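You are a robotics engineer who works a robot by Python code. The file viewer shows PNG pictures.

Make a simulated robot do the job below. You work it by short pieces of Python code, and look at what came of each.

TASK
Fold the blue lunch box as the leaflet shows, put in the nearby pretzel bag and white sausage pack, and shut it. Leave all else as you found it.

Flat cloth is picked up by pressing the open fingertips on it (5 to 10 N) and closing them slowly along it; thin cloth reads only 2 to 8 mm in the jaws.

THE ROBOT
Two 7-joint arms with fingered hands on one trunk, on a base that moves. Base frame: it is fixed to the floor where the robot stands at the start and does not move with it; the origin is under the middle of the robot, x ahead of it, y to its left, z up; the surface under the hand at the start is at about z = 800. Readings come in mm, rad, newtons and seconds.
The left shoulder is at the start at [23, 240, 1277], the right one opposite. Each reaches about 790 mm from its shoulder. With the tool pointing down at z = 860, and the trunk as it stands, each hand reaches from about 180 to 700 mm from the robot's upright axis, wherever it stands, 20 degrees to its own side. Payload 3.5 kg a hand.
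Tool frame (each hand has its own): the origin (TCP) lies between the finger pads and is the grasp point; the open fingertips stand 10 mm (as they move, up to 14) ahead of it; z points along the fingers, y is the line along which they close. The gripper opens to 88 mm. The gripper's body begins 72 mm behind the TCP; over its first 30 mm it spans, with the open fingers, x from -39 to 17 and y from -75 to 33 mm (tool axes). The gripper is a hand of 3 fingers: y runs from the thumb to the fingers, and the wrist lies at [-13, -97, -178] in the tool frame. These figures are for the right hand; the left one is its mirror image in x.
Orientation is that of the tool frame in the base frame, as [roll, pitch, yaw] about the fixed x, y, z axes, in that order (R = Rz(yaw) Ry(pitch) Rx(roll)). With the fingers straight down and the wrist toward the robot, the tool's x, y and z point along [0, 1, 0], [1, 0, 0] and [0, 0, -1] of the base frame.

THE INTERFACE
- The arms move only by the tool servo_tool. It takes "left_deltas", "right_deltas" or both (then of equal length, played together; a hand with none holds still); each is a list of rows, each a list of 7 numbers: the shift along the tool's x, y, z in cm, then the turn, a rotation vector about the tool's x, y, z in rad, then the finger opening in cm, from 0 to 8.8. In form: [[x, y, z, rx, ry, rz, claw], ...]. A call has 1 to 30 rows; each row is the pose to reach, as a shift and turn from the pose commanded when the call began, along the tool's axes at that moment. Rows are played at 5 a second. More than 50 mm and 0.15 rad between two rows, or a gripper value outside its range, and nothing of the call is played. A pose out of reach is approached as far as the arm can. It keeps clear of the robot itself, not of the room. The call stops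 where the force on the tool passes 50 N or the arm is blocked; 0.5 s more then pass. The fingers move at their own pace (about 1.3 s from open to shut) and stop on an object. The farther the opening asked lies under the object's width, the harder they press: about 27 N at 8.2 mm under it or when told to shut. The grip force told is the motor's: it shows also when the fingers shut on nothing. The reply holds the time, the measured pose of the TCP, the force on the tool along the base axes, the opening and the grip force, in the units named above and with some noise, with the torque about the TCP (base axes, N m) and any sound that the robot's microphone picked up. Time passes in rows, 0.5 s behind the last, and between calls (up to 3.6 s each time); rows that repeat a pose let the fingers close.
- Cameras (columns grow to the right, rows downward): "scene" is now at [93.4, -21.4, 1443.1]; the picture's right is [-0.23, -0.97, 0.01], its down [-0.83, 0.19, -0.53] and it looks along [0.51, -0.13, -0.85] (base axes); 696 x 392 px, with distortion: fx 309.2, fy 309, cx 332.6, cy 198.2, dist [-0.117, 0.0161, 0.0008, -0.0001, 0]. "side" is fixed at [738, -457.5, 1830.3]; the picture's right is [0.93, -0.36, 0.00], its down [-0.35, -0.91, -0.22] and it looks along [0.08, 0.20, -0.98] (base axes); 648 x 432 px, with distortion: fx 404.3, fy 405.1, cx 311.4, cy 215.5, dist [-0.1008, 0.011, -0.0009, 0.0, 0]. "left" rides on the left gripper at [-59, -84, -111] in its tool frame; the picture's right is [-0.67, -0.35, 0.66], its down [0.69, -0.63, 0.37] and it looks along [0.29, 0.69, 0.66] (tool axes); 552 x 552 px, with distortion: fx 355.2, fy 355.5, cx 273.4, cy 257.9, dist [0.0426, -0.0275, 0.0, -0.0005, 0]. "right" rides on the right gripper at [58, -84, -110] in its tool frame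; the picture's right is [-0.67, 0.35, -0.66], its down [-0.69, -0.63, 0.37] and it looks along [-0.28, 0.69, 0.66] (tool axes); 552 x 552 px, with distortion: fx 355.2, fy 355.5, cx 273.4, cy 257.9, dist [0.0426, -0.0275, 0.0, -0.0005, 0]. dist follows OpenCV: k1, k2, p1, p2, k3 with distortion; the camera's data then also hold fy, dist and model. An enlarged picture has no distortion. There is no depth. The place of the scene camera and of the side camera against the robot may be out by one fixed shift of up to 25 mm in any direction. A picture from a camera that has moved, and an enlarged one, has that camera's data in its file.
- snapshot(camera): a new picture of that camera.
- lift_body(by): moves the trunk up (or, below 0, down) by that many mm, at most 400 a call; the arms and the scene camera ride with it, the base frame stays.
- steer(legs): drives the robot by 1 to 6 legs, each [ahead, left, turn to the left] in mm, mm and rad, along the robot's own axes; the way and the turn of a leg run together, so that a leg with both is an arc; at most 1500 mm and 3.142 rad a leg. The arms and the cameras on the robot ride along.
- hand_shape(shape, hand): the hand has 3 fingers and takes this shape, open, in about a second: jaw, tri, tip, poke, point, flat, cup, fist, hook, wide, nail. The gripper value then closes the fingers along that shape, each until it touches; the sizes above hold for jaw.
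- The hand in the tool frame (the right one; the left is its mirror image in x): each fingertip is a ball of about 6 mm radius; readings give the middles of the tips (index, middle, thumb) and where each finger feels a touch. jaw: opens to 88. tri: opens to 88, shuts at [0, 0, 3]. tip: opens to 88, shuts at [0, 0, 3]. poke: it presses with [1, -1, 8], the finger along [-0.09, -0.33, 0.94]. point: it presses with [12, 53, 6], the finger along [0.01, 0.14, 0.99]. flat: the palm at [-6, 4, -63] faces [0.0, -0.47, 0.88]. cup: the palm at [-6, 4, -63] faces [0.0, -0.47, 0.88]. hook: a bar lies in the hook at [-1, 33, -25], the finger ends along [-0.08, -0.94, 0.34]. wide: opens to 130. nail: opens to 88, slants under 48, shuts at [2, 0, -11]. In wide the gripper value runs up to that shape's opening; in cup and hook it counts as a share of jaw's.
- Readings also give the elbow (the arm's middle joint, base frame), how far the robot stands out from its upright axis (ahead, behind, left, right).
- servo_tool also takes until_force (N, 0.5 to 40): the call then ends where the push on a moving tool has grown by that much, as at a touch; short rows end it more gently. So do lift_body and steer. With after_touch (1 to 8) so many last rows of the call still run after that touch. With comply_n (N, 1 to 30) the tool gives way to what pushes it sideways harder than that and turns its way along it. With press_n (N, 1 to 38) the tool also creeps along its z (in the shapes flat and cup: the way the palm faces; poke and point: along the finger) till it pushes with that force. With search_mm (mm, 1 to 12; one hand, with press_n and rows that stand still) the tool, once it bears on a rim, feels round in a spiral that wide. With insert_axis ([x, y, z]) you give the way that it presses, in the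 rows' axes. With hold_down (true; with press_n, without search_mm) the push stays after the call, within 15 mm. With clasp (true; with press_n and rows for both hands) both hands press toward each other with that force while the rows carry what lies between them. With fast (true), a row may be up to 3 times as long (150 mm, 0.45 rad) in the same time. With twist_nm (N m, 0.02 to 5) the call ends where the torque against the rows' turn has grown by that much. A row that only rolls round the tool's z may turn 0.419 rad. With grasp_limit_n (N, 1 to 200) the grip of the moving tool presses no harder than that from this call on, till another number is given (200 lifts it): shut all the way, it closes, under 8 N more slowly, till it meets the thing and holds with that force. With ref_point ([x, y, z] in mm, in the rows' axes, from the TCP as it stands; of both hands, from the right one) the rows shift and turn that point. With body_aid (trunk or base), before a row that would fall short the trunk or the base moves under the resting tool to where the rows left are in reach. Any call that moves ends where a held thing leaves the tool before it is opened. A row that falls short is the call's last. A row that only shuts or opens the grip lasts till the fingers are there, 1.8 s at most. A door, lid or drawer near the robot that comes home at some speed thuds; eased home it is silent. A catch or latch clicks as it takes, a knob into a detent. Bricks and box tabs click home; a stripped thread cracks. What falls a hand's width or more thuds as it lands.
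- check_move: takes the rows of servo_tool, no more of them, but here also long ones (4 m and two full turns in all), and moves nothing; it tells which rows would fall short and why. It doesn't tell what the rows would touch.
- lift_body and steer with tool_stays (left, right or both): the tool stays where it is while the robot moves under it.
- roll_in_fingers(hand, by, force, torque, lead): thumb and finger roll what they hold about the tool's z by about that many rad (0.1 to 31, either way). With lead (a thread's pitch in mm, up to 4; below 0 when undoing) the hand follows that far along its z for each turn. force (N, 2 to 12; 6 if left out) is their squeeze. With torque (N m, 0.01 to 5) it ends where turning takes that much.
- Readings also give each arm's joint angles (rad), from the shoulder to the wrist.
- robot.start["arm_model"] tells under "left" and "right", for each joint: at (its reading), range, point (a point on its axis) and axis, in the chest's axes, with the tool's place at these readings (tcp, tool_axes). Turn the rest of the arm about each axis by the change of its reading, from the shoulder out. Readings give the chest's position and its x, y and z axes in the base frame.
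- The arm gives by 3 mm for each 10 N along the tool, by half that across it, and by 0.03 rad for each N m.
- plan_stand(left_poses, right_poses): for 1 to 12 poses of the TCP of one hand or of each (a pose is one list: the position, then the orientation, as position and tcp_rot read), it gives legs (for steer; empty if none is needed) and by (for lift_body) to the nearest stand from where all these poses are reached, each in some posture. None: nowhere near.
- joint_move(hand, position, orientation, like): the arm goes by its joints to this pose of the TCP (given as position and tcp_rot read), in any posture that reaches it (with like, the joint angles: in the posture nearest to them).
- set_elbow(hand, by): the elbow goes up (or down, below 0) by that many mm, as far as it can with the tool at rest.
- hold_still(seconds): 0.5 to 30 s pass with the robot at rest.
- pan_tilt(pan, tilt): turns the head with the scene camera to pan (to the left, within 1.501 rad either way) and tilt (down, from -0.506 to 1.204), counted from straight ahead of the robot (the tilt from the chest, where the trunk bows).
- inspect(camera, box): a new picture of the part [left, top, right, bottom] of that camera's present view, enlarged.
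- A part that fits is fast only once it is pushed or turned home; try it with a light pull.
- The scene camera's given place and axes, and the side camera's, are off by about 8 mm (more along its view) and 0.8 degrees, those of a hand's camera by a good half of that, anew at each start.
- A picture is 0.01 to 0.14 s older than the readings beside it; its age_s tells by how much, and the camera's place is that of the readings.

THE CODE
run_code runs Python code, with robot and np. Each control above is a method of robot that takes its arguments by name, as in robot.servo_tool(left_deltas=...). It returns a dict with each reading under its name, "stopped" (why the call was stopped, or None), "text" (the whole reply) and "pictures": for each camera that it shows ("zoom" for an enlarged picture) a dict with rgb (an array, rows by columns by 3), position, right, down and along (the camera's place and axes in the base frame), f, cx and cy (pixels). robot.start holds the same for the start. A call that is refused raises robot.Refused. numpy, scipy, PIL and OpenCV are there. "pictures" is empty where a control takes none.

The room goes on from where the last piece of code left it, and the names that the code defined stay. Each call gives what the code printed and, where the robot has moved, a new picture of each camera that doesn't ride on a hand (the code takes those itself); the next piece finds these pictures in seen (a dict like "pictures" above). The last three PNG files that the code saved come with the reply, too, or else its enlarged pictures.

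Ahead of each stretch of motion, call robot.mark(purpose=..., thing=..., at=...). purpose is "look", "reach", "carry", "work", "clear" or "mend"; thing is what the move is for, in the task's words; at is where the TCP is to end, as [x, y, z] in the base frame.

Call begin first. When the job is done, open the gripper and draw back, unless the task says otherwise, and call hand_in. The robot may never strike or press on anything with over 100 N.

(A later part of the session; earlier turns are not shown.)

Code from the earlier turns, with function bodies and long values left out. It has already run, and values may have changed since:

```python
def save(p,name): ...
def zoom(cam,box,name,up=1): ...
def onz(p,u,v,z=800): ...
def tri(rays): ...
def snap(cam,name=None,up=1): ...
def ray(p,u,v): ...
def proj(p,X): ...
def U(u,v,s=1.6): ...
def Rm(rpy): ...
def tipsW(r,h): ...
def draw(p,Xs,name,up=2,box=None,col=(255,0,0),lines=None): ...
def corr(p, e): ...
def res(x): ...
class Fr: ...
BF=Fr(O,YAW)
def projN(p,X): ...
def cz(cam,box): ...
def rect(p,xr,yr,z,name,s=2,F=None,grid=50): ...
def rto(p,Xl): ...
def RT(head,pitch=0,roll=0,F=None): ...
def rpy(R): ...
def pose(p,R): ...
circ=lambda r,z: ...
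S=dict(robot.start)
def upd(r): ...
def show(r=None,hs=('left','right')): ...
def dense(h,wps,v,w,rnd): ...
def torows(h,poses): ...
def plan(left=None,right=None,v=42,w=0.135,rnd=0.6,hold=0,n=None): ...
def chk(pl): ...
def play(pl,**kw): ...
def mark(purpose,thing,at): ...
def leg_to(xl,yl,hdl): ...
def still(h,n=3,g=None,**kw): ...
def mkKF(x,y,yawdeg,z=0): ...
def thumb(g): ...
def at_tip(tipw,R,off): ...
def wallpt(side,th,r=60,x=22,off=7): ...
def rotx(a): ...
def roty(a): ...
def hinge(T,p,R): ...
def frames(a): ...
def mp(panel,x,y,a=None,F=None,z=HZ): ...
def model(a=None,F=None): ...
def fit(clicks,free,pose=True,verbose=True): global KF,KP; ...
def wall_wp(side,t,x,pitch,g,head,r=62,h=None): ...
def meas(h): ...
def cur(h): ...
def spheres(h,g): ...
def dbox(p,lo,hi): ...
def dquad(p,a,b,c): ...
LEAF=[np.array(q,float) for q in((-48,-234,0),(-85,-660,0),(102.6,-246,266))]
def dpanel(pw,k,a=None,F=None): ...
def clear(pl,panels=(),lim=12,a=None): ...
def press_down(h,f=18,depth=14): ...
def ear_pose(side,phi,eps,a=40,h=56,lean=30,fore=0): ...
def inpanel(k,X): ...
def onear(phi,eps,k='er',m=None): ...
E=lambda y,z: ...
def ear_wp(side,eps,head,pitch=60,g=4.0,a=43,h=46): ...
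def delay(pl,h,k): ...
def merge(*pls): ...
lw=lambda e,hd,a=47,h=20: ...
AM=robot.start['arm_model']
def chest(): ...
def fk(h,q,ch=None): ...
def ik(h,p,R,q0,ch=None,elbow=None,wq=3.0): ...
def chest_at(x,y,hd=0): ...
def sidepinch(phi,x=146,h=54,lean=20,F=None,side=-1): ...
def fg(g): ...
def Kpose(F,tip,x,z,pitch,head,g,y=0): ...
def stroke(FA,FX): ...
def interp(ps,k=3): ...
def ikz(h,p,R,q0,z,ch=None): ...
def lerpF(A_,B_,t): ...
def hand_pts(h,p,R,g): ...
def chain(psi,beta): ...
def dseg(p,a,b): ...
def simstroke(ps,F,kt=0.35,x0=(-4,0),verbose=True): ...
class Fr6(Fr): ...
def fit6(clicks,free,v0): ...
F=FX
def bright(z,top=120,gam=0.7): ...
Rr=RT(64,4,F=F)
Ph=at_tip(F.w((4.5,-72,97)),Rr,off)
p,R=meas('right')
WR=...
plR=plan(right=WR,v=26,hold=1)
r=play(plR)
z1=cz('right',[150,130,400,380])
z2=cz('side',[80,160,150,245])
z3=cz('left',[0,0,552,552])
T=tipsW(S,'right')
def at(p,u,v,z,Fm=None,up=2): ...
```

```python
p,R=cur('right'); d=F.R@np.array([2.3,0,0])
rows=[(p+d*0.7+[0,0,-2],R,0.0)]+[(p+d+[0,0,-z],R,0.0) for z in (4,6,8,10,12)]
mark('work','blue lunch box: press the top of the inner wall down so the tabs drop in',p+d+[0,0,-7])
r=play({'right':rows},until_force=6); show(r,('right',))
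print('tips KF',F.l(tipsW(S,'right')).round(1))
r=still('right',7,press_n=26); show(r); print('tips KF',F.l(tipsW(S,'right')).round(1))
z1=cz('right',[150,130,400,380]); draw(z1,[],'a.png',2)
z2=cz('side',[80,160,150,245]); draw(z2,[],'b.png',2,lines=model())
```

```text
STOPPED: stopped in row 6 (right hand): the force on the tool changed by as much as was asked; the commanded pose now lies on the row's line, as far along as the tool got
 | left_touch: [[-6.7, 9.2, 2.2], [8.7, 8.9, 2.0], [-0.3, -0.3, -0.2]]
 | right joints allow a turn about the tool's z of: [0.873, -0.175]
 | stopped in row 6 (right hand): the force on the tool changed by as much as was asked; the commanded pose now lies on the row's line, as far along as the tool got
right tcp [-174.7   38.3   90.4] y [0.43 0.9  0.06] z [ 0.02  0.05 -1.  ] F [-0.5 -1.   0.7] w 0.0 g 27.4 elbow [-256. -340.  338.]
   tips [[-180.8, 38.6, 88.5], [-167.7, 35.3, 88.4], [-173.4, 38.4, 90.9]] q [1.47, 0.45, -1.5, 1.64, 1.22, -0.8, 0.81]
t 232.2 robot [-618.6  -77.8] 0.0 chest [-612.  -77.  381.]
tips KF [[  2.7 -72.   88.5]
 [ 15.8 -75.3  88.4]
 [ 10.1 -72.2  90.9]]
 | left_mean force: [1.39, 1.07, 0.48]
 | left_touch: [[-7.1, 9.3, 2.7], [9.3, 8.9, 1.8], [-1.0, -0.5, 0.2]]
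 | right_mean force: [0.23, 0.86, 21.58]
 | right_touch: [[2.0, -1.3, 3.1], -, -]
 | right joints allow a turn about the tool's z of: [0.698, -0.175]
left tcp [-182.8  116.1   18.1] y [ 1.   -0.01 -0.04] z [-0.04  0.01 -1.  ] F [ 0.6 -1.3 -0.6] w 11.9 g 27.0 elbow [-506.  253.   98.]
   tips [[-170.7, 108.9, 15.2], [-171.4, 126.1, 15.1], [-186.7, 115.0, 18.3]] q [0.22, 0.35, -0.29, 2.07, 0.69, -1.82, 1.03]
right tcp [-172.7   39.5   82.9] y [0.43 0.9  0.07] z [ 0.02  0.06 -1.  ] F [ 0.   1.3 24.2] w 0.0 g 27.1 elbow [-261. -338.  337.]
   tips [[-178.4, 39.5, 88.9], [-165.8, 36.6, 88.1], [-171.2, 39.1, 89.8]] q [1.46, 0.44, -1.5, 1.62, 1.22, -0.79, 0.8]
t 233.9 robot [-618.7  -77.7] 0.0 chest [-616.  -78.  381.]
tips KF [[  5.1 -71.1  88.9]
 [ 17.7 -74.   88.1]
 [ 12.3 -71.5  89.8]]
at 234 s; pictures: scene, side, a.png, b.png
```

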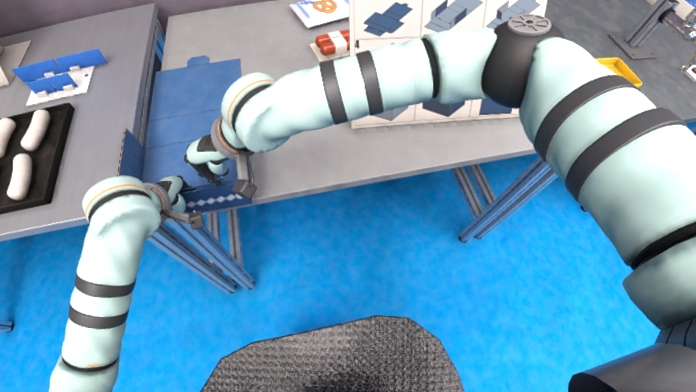

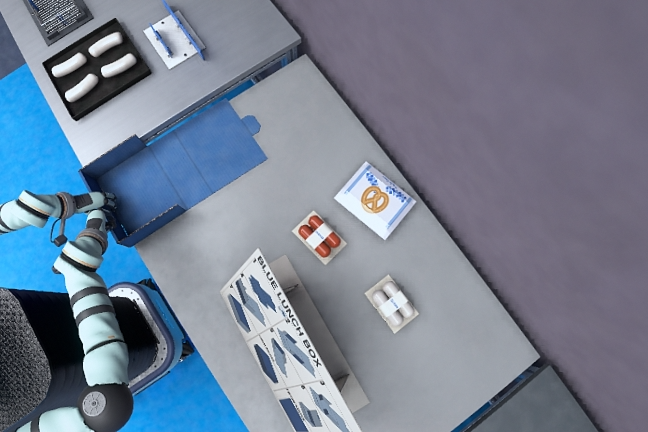

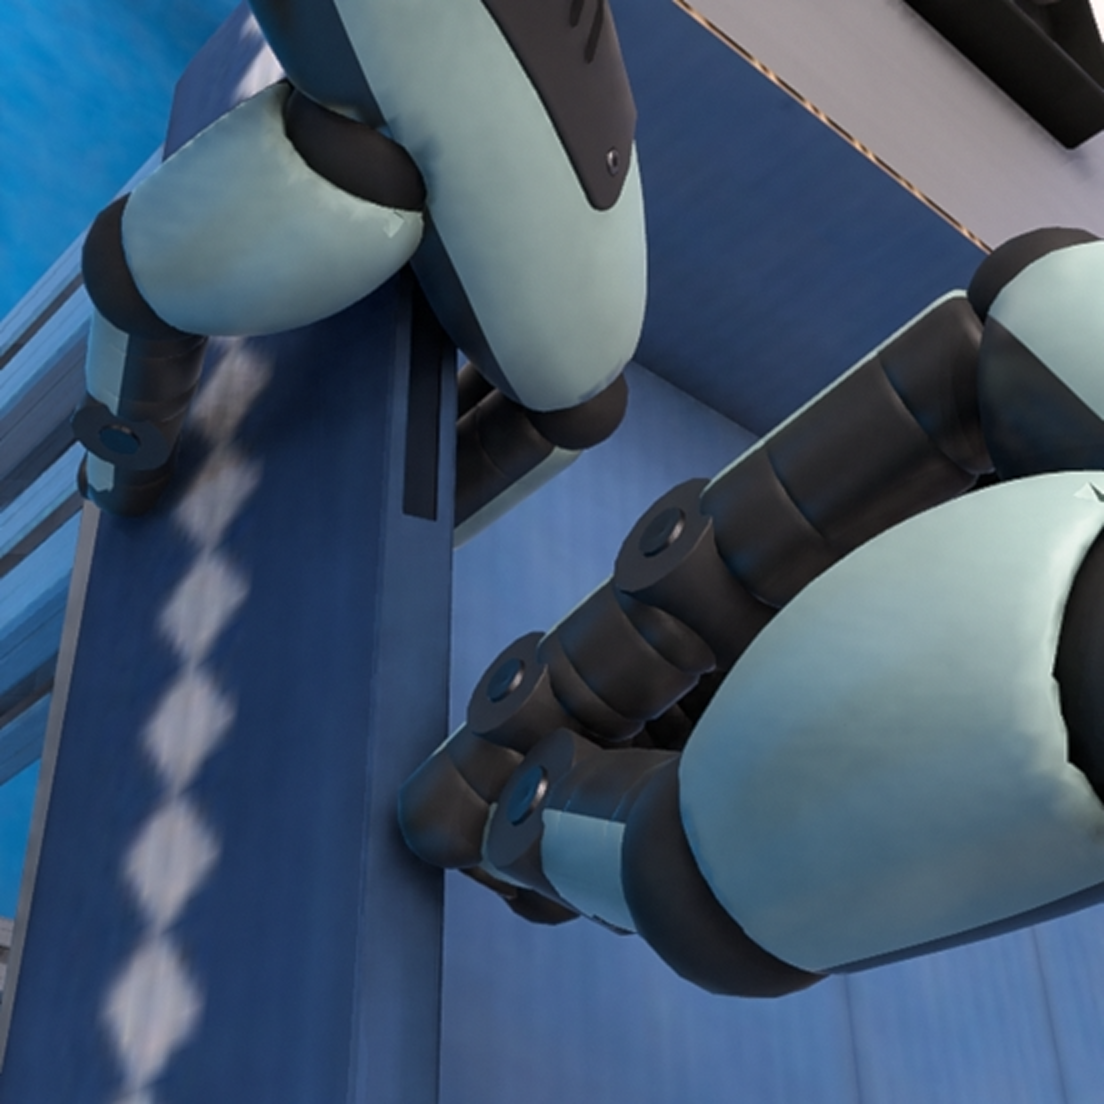

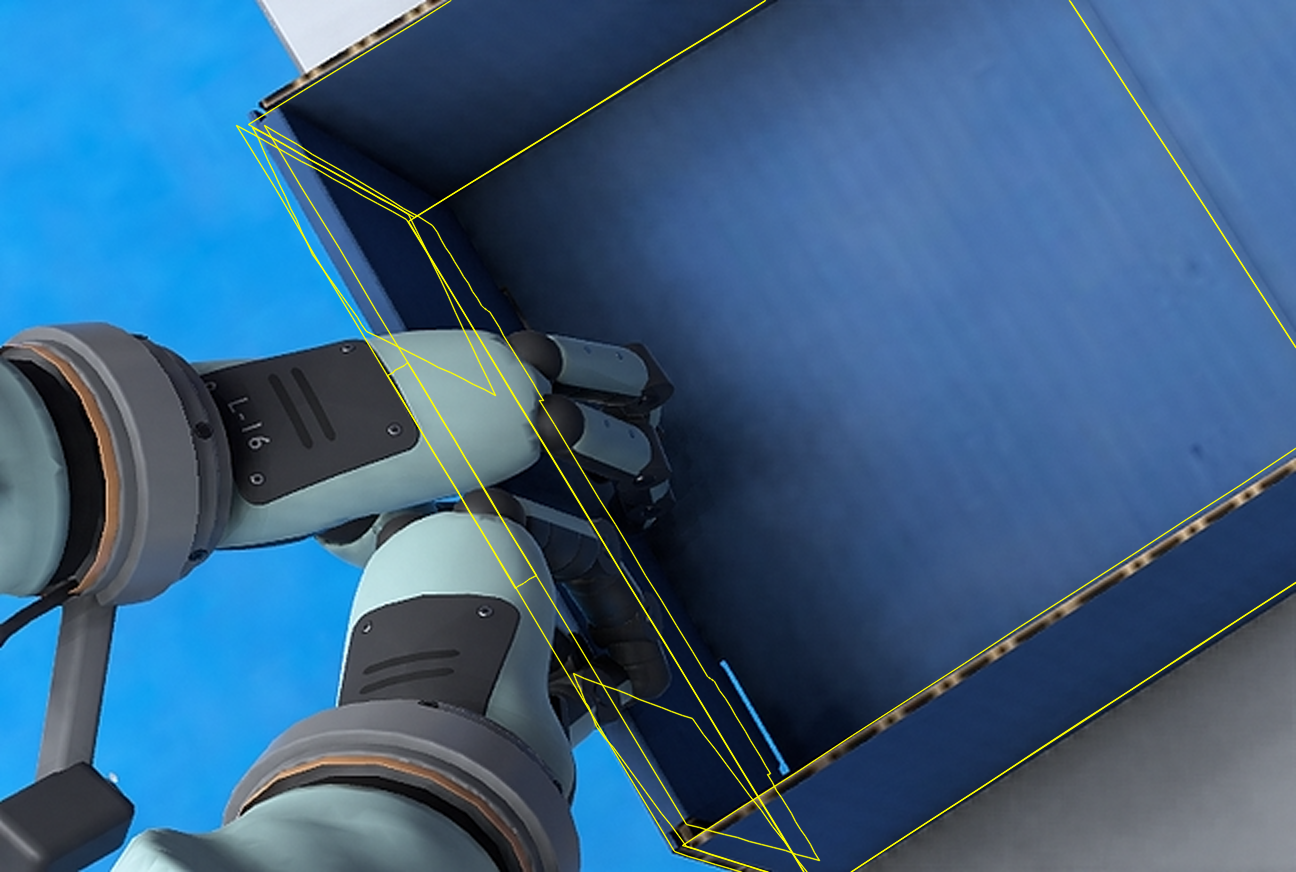

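```python
mark('work','blue lunch box: press the top of the inner wall down so the tabs drop in',meas('right')[0])
r=still('left',4,g=0.0,grasp_limit_n=7); show(r); print('tips KF',F.l(tipsW(S,'right')).round(1),F.l(tipsW(S,'left')).round(1))
z1=cz('right',[150,130,400,380]); draw(z1,[],'a.png',2)
z2=bright(cz('side',[108,200,138,240]),160); draw(z2,[],'b.png',2)
```

```text
| left_mean force: [0.99, -0.93, -0.17]
 | left_touch: [[-4.1, 9.9, 3.1], [9.0, 9.8, 1.8], [-1.0, 0.2, 0.0]]
 | right_mean force: [-0.37, 1.77, 23.39]
 | right_touch: [[1.7, -0.5, 3.3], -, -]
 | left joints allow a turn about the tool's z of: [3.665, -0.873]
left tcp [-184.   115.5   18.3] y [ 1.   -0.01 -0.04] z [-0.04  0.01 -1.  ] F [ 2.7  0.6 -0.1] w 13.6 g 7.1 elbow [-507.  251.   99.]
   tips [[-170.6, 110.6, 15.7], [-170.8, 124.2, 15.7], [-189.1, 114.9, 17.6]] q [0.22, 0.35, -0.29, 2.07, 0.69, -1.82, 1.04]
right tcp [-172.6   39.2   82.5] y [0.43 0.9  0.07] z [ 0.02  0.06 -1.  ] F [-0.3  1.2 23.6] w 0.0 g 27.4 elbow [-261. -337.  336.]
   tips [[-178.3, 39.1, 88.4], [-165.7, 36.2, 87.6], [-171.0, 38.8, 89.3]] q [1.46, 0.44, -1.5, 1.62, 1.22, -0.79, 0.8]
t 235.4 robot [-618.6  -77.8] 0.0 chest [-615.  -78.  381.]
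tips KF [[  5.2 -71.5  88.4]
 [ 17.8 -74.4  87.6]
 [ 12.5 -71.8  89.3]] [[12.9 -0.  15.7]
 [12.7 13.6 15.7]
 [-5.6  4.3 17.6]]
at 235 s; pictures: scene, side, a.png, b.png
```

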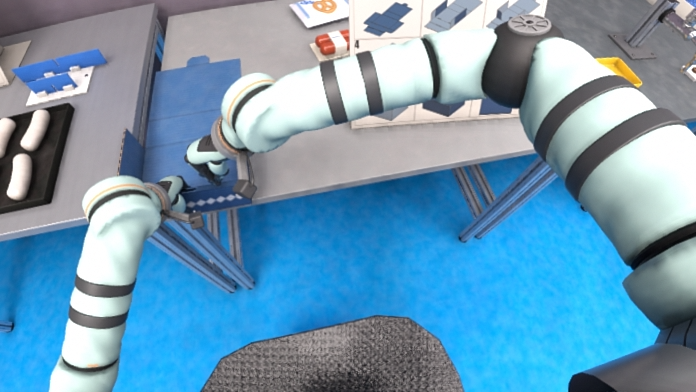

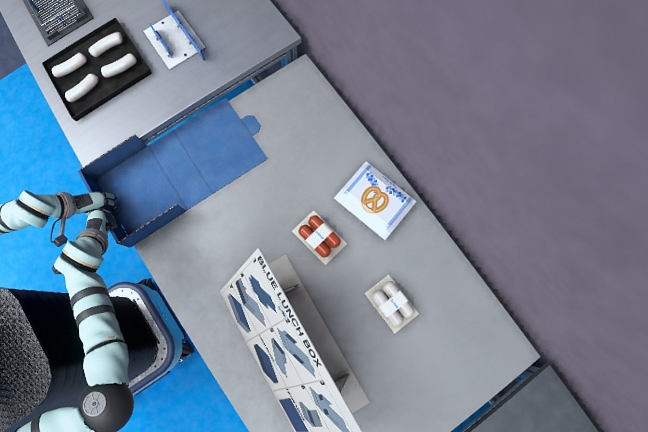

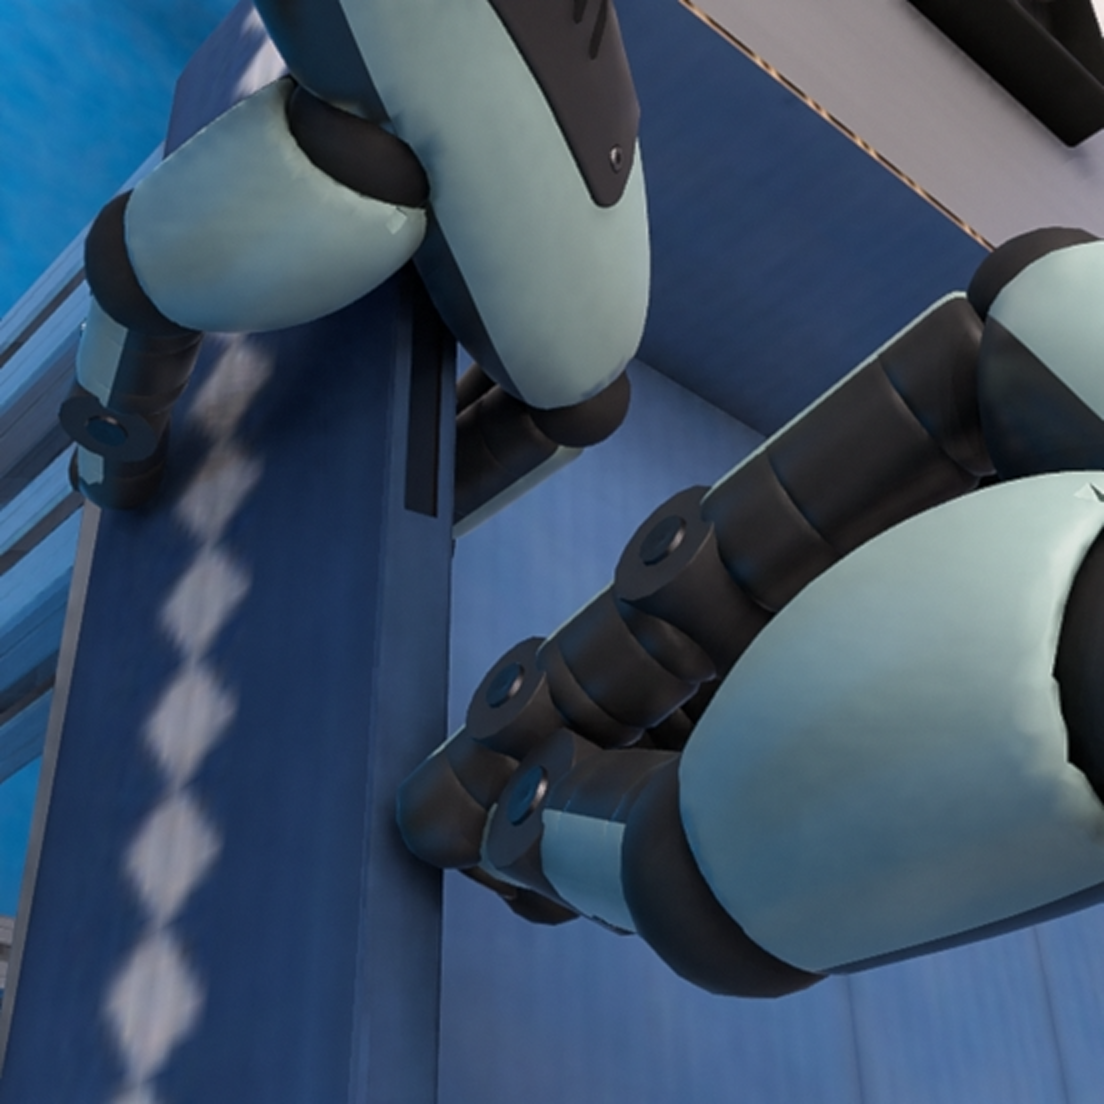

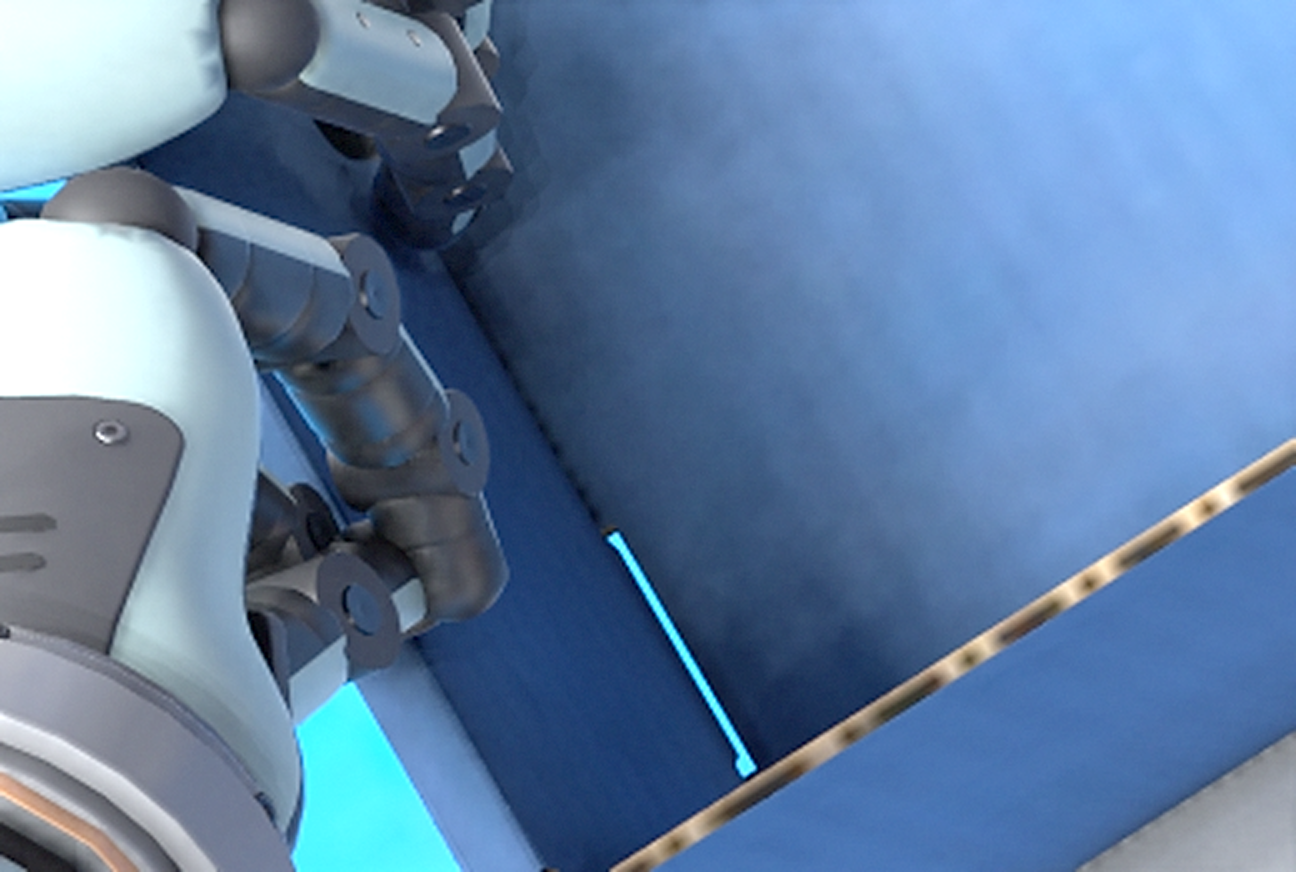

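```python
p,R=meas('right'); d=F.R@np.array([2.6,0,0])
rows=[(p+[0,0,1.0],R,0.0),(p+d*0.6+[0,0,2.0],R,0.0),(p+d+[0,0,1.5],R,0.0),(p+d+[0,0,-1.0],R,0.0),(p+d+[0,0,-3.5],R,0.0)]
mark('work','blue lunch box: press the top of the inner wall down so the tabs drop in',p+d)
r=play({'right':rows}); show(r,('right',)); print('tips KF',F.l(tipsW(S,'right')).round(1))
r=still('right',7,press_n=35); print(r['text']); print('tips KF',F.l(tipsW(S,'right')).round(1))
z1=cz('right',[150,130,400,380]); draw(z1,[],'a.png',2)
z2=bright(cz('side',[108,200,138,240]),160); draw(z2,[],'b.png',2)
```

```text
| left_touch: [[-4.9, 9.8, 3.2], [8.8, 10.0, 1.6], [-1.1, 0.0, 1.6]]
 | right joints allow a turn about the tool's z of: [0.698, -0.175]
right tcp [-170.7   39.3   85.3] y [0.43 0.9  0.07] z [ 0.02  0.06 -1.  ] F [ 0.1  0.9 17. ] w 0.0 g 27.0 elbow [-259. -338.  335.]
   tips [[-176.3, 39.2, 89.2], [-163.8, 36.3, 88.4], [-169.1, 38.8, 90.1]] q [1.46, 0.44, -1.5, 1.62, 1.22, -0.79, 0.79]
t 236.5 robot [-618.6  -77.8] 0.0 chest [-614.  -77.  380.]
tips KF [[  7.2 -71.4  89.2]
 [ 19.7 -74.3  88.4]
 [ 14.4 -71.8  90.1]]
time_s: 238.1
left_position: [320.8, -20.9, 818.7]
left_tcp_rot: [-3.096, -0.006, 1.806]
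left_ft_force: [2.6, 0.7, -0.6]
left_mean force: [2.1, 0.6, 0.14]
left_wrist_torque: [-0.01, 0.03, 0.01]
left_width: 13.5
left_grasp_force: 6.9
left_shape: jaw
left_fingertips: [[-4.9, 13.6, 2.0], [8.7, 13.3, 2.1], [-0.7, -5.0, 0.9]]
left_touch: [[-5.0, 10.4, 3.3], [8.7, 9.6, 2.1], [-0.9, 0.5, 1.2]]
left_joint angles: [0.218, 0.349, -0.291, 2.068, 0.691, -1.822, 1.035]
left_elbow: [-27.1, 36.3, 895.9]
right_position: [351.6, -90.4, 889.6]
right_tcp_rot: [3.074, -0.007, 2.937]
right_ft_force: [-2.2, 2.8, 35.0]
right_mean force: [-1.13, 2.27, 31.52]
right_wrist_torque: [-0.02, 0.15, -0.02]
right_width: 0.0
right_grasp_force: 26.5
right_shape: jaw
right_fingertips: [[4.7, -5.4, 1.2], [-7.6, 0.2, 2.0], [-1.7, 0.3, 0.3]]
right_touch: [[3.2, -2.8, 3.0], -, -]
right_joint angles: [1.459, 0.438, -1.499, 1.602, 1.227, -0.78, 0.771]
right_elbow: [353.9, -477.3, 1134.0]
right joints allow a turn about the tool's z of: [0.698, -0.175]
trunk travel left (down, up): [-258.0, 197.0]
robot x, y, heading: [-56.0, -311.6, 0.241]
stands out: [482.0, 252.0, 399.0, 320.0]
chest position: [-54.2, -312.5, 1182.0]
chest axes: [[0.9663, 0.2359, -0.1028], [-0.2372, 0.9715, -0.0003], [0.0997, 0.0247, 0.9947]]
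head pan, tilt: [-0.23, 0.983]
heard: click, click
tips KF [[  7.  -73.6  87.1]
 [ 20.5 -73.8  86.6]
 [ 15.2 -71.2  88.3]]
at 238 s; pictures: scene, side, a.png, b.png
```

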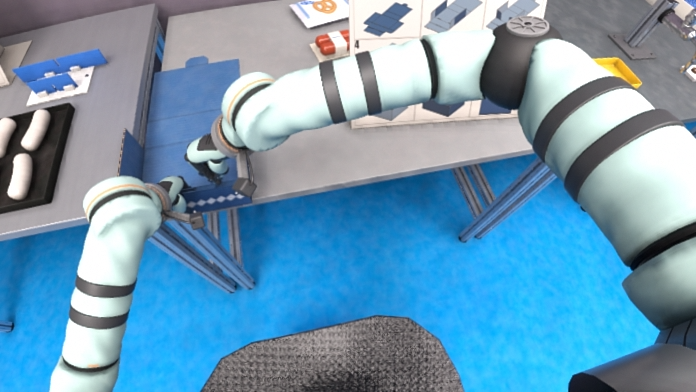

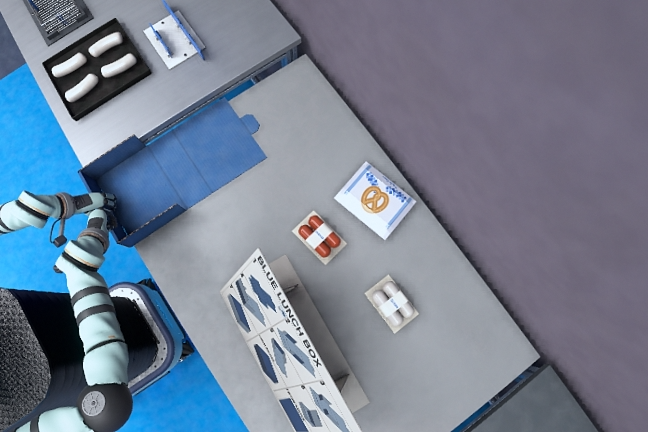

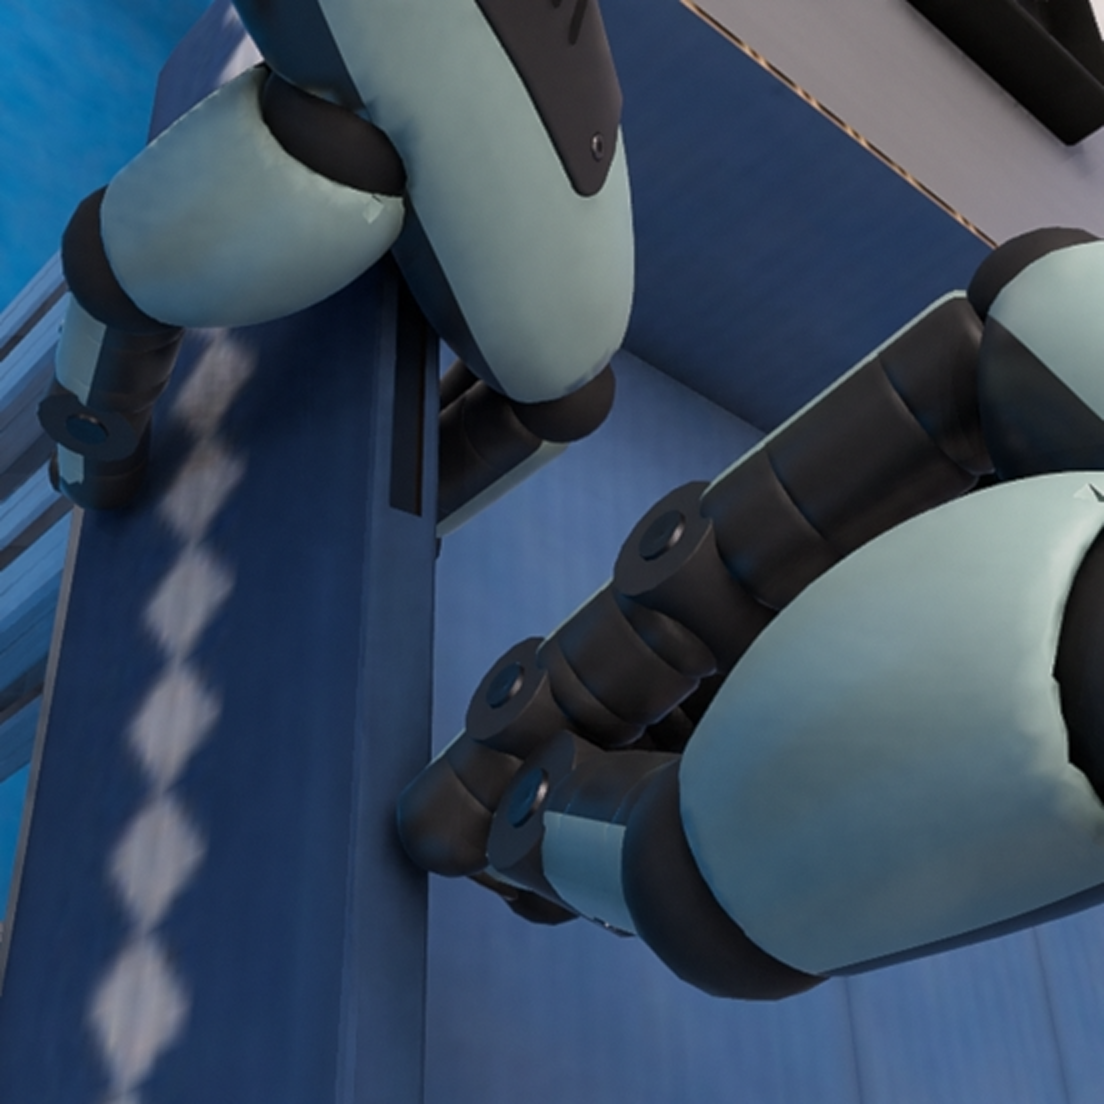

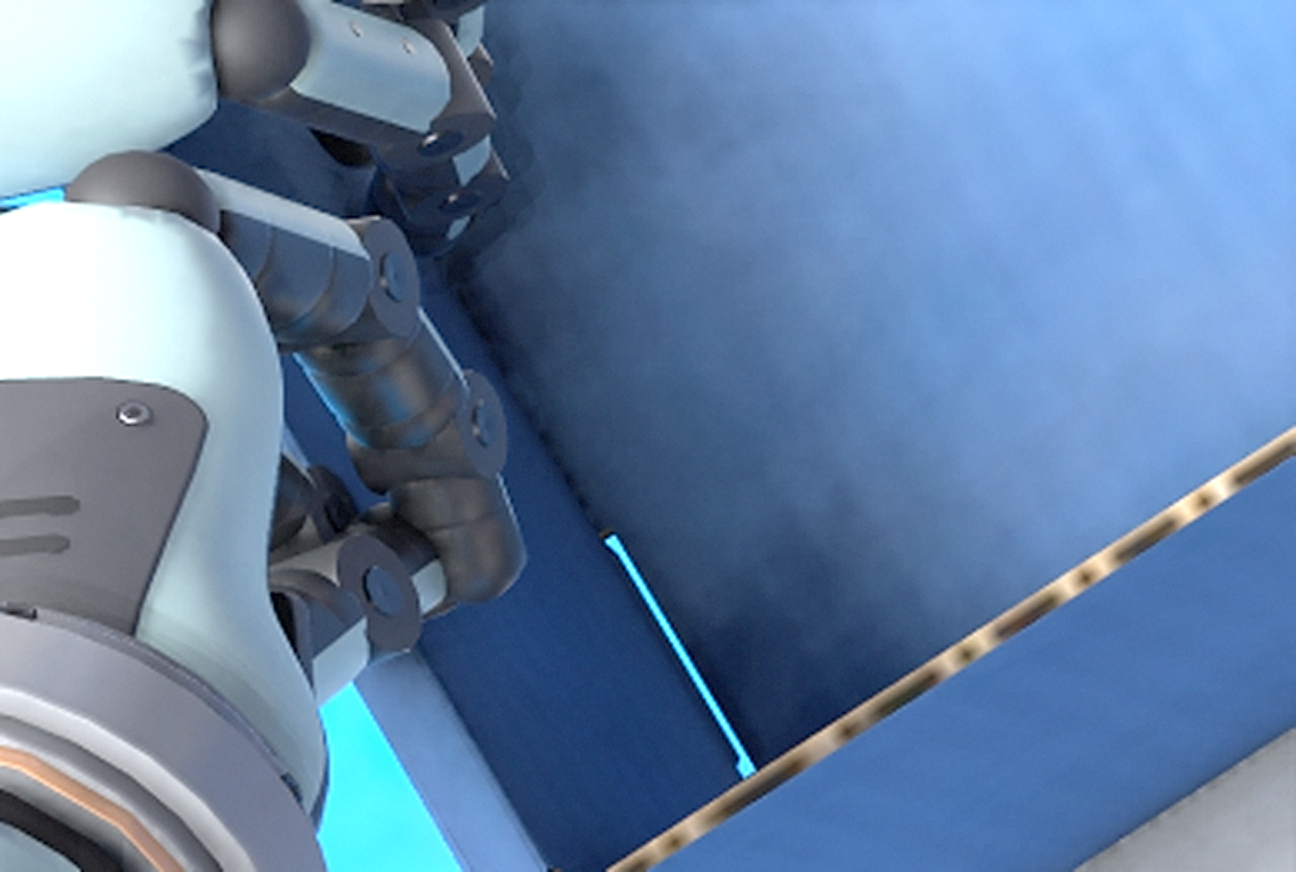

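```python
print(robot.start['arm_model']['left']['range'],robot.start['arm_model']['right']['range'])
print(LEAF)
z=cz('side',[215,240,385,432]); draw(z,[],'a.png',2)
```

```text
[[-1.15192, 2.96706], [-0.40143, 2.56563], [-2.56563, 2.56563], [0.03491, 2.51327], [-2.86234, 2.86234], [-2.86234, 2.86234], [-3.00197, 3.00197]] [[-1.15192, 2.96706], [-0.40143, 2.56563], [-2.56563, 2.56563], [0.03491, 2.51327], [-2.86234, 2.86234], [-2.86234, 2.86234], [-3.00197, 3.00197]]
[array([ -48., -234.,    0.]), array([ -85., -660.,    0.]), array([ 102.6, -246. ,  266. ])]
at 238 s; pictures: a.png
```

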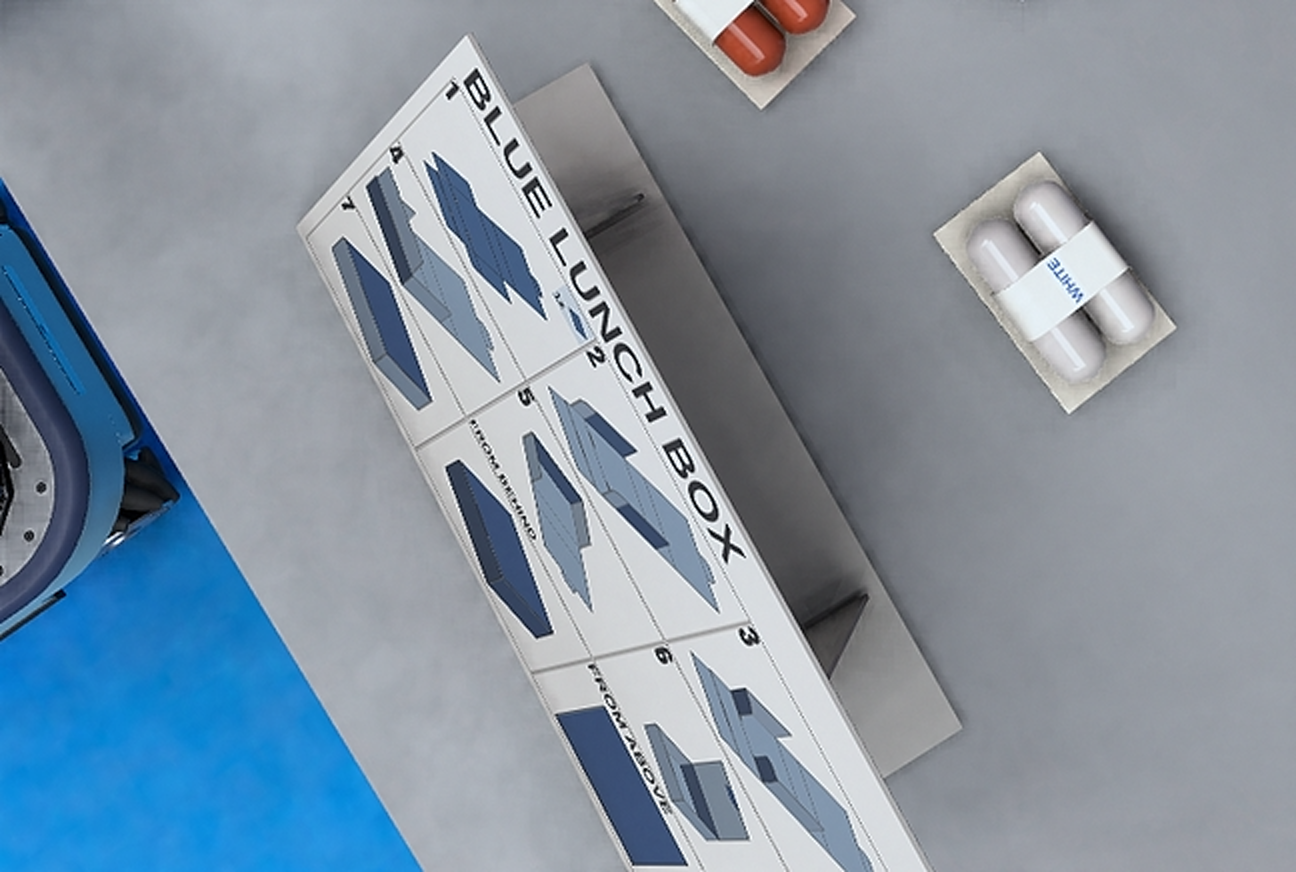

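```python
def pose6(p,R): return [float(a) for a in np.r_[p,rpy(R)]]
def standq(**kw):
    try:
        r=robot.plan_stand(**{h+'_poses':[pose6(*a[:2]) for a in v] for h,v in kw.items()}); return r['text']
    except Exception as e: return str(e)
print('pack R',standq(right=[(BF.w((293,-510,20)),RT(0,5))]))
print('pack L',standq(left=[(BF.w((293,-510,20)),RT(0,5))]))
print('bag R',standq(right=[(BF.w((420,-268,20)),RT(13,5))]))
print('bag R edge',standq(right=[(BF.w((365,-282,15)),RT(13,50))]))
print('bag L',standq(left=[(BF.w((420,-268,20)),RT(13,5))]))
z=cz('side',[325,150,425,250]); draw(z,[],'a.png',2)
z=cz('scene',[280,0,360,45]); draw(z,[],'b.png',2)
print(AM['right']['point'],AM['right']['axis'],AM['right'].get('slides'))
```

```text
pack R legs: [[225.0, 0.0, 0.0]]
by: -200.0
pack L legs: [[300.0, -450.0, 0.0]]
by: -100.0
bag R legs: [[375.0, -75.0, 0.0]]
by: -100.0
bag R edge legs: [[225.0, 0.0, 0.0]]
by: -200.0
bag L legs: [[300.0, -225.0, 0.0], [0.0, 0.0, -0.524]]
by: -100.0
[[38.7, -172.4, 1.2], [38.1, -239.8, 1.3], [35.4, -253.4, -88.0], [58.0, -284.1, -297.3], [149.8, -276.2, -270.4], [310.1, -253.2, -163.0], [344.6, -253.2, -205.9]] [[-0.0003, -0.9552, 0.296], [-0.9995, 0.0092, 0.0287], [-0.0297, -0.1506, -0.9881], [0.0416, -0.9879, 0.1493], [0.825, 0.1182, 0.5526], [0.7364, -0.6747, -0.0499], [0.626, -0.0004, -0.7798]] [False, False, False, False, False, False, False]
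at 238 s; pictures: scene, side, a.png, b.png
```

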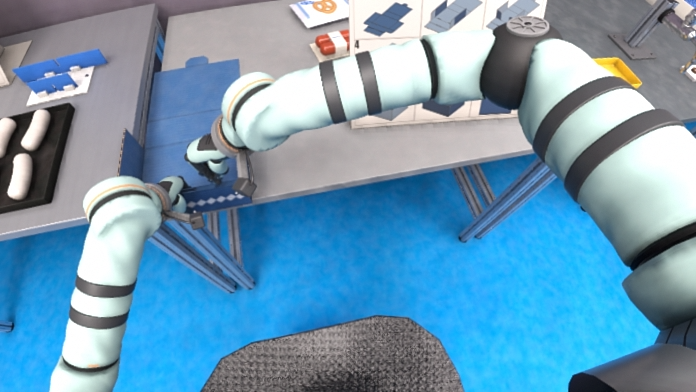

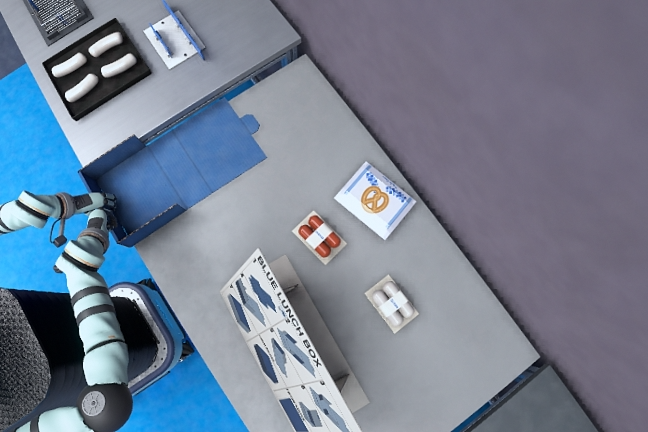

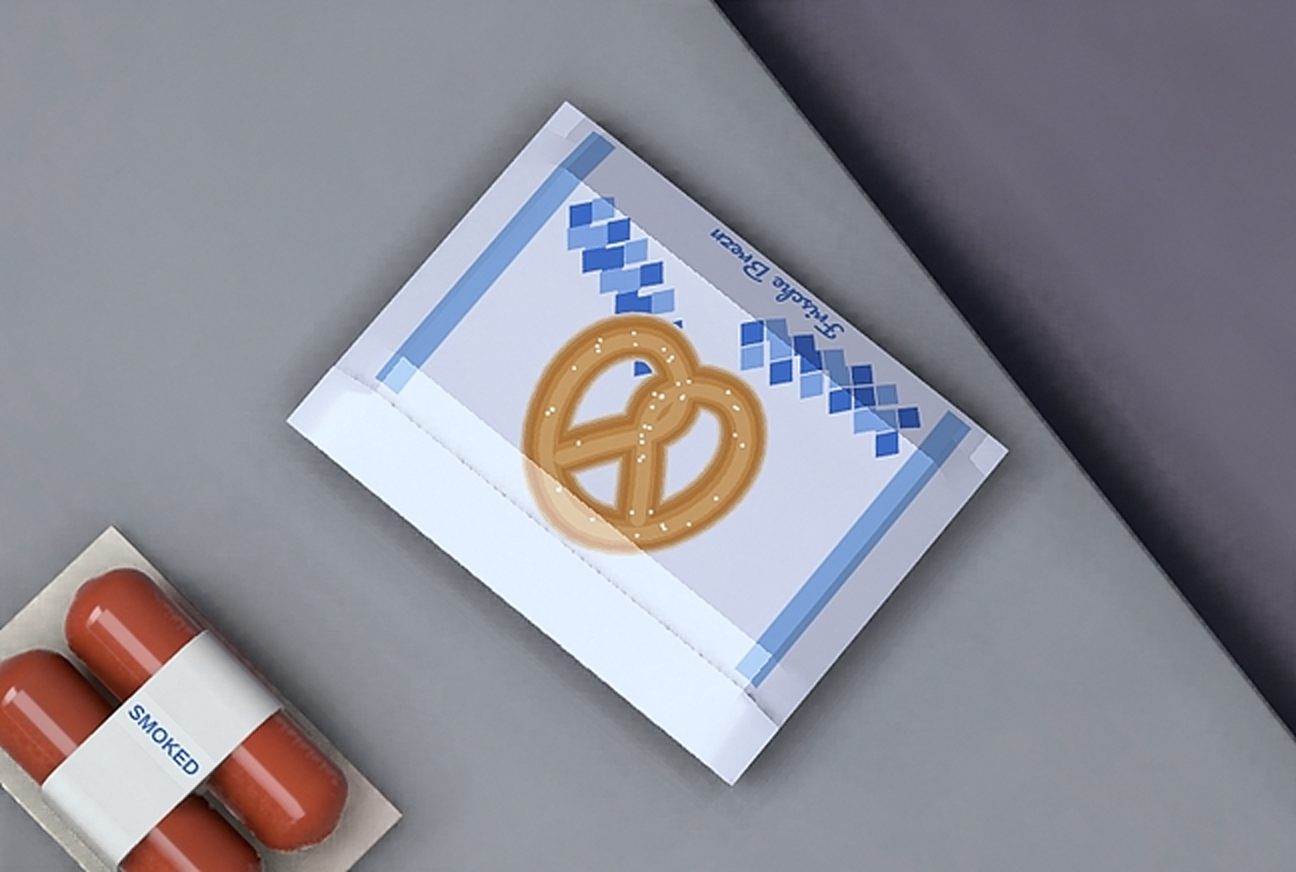

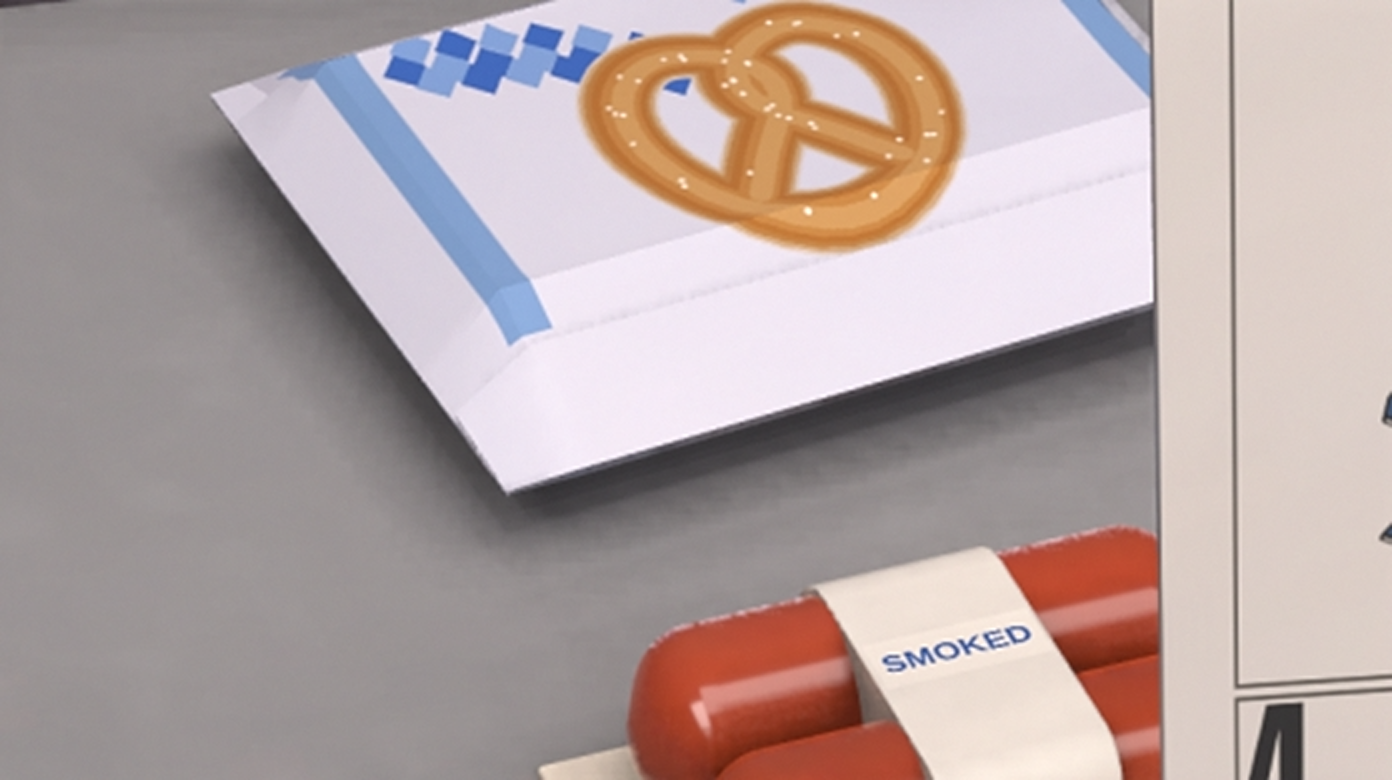

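```python
ps=cz('side',[10,0,310,200]); pc=cz('scene',[0,0,240,230])
rect(ps,(-220,420),(100,640),53,'a.png',s=1.6)
draw(pc,[],'b.png',2)
```

```text
at 238 s; pictures: a.png, b.png
```

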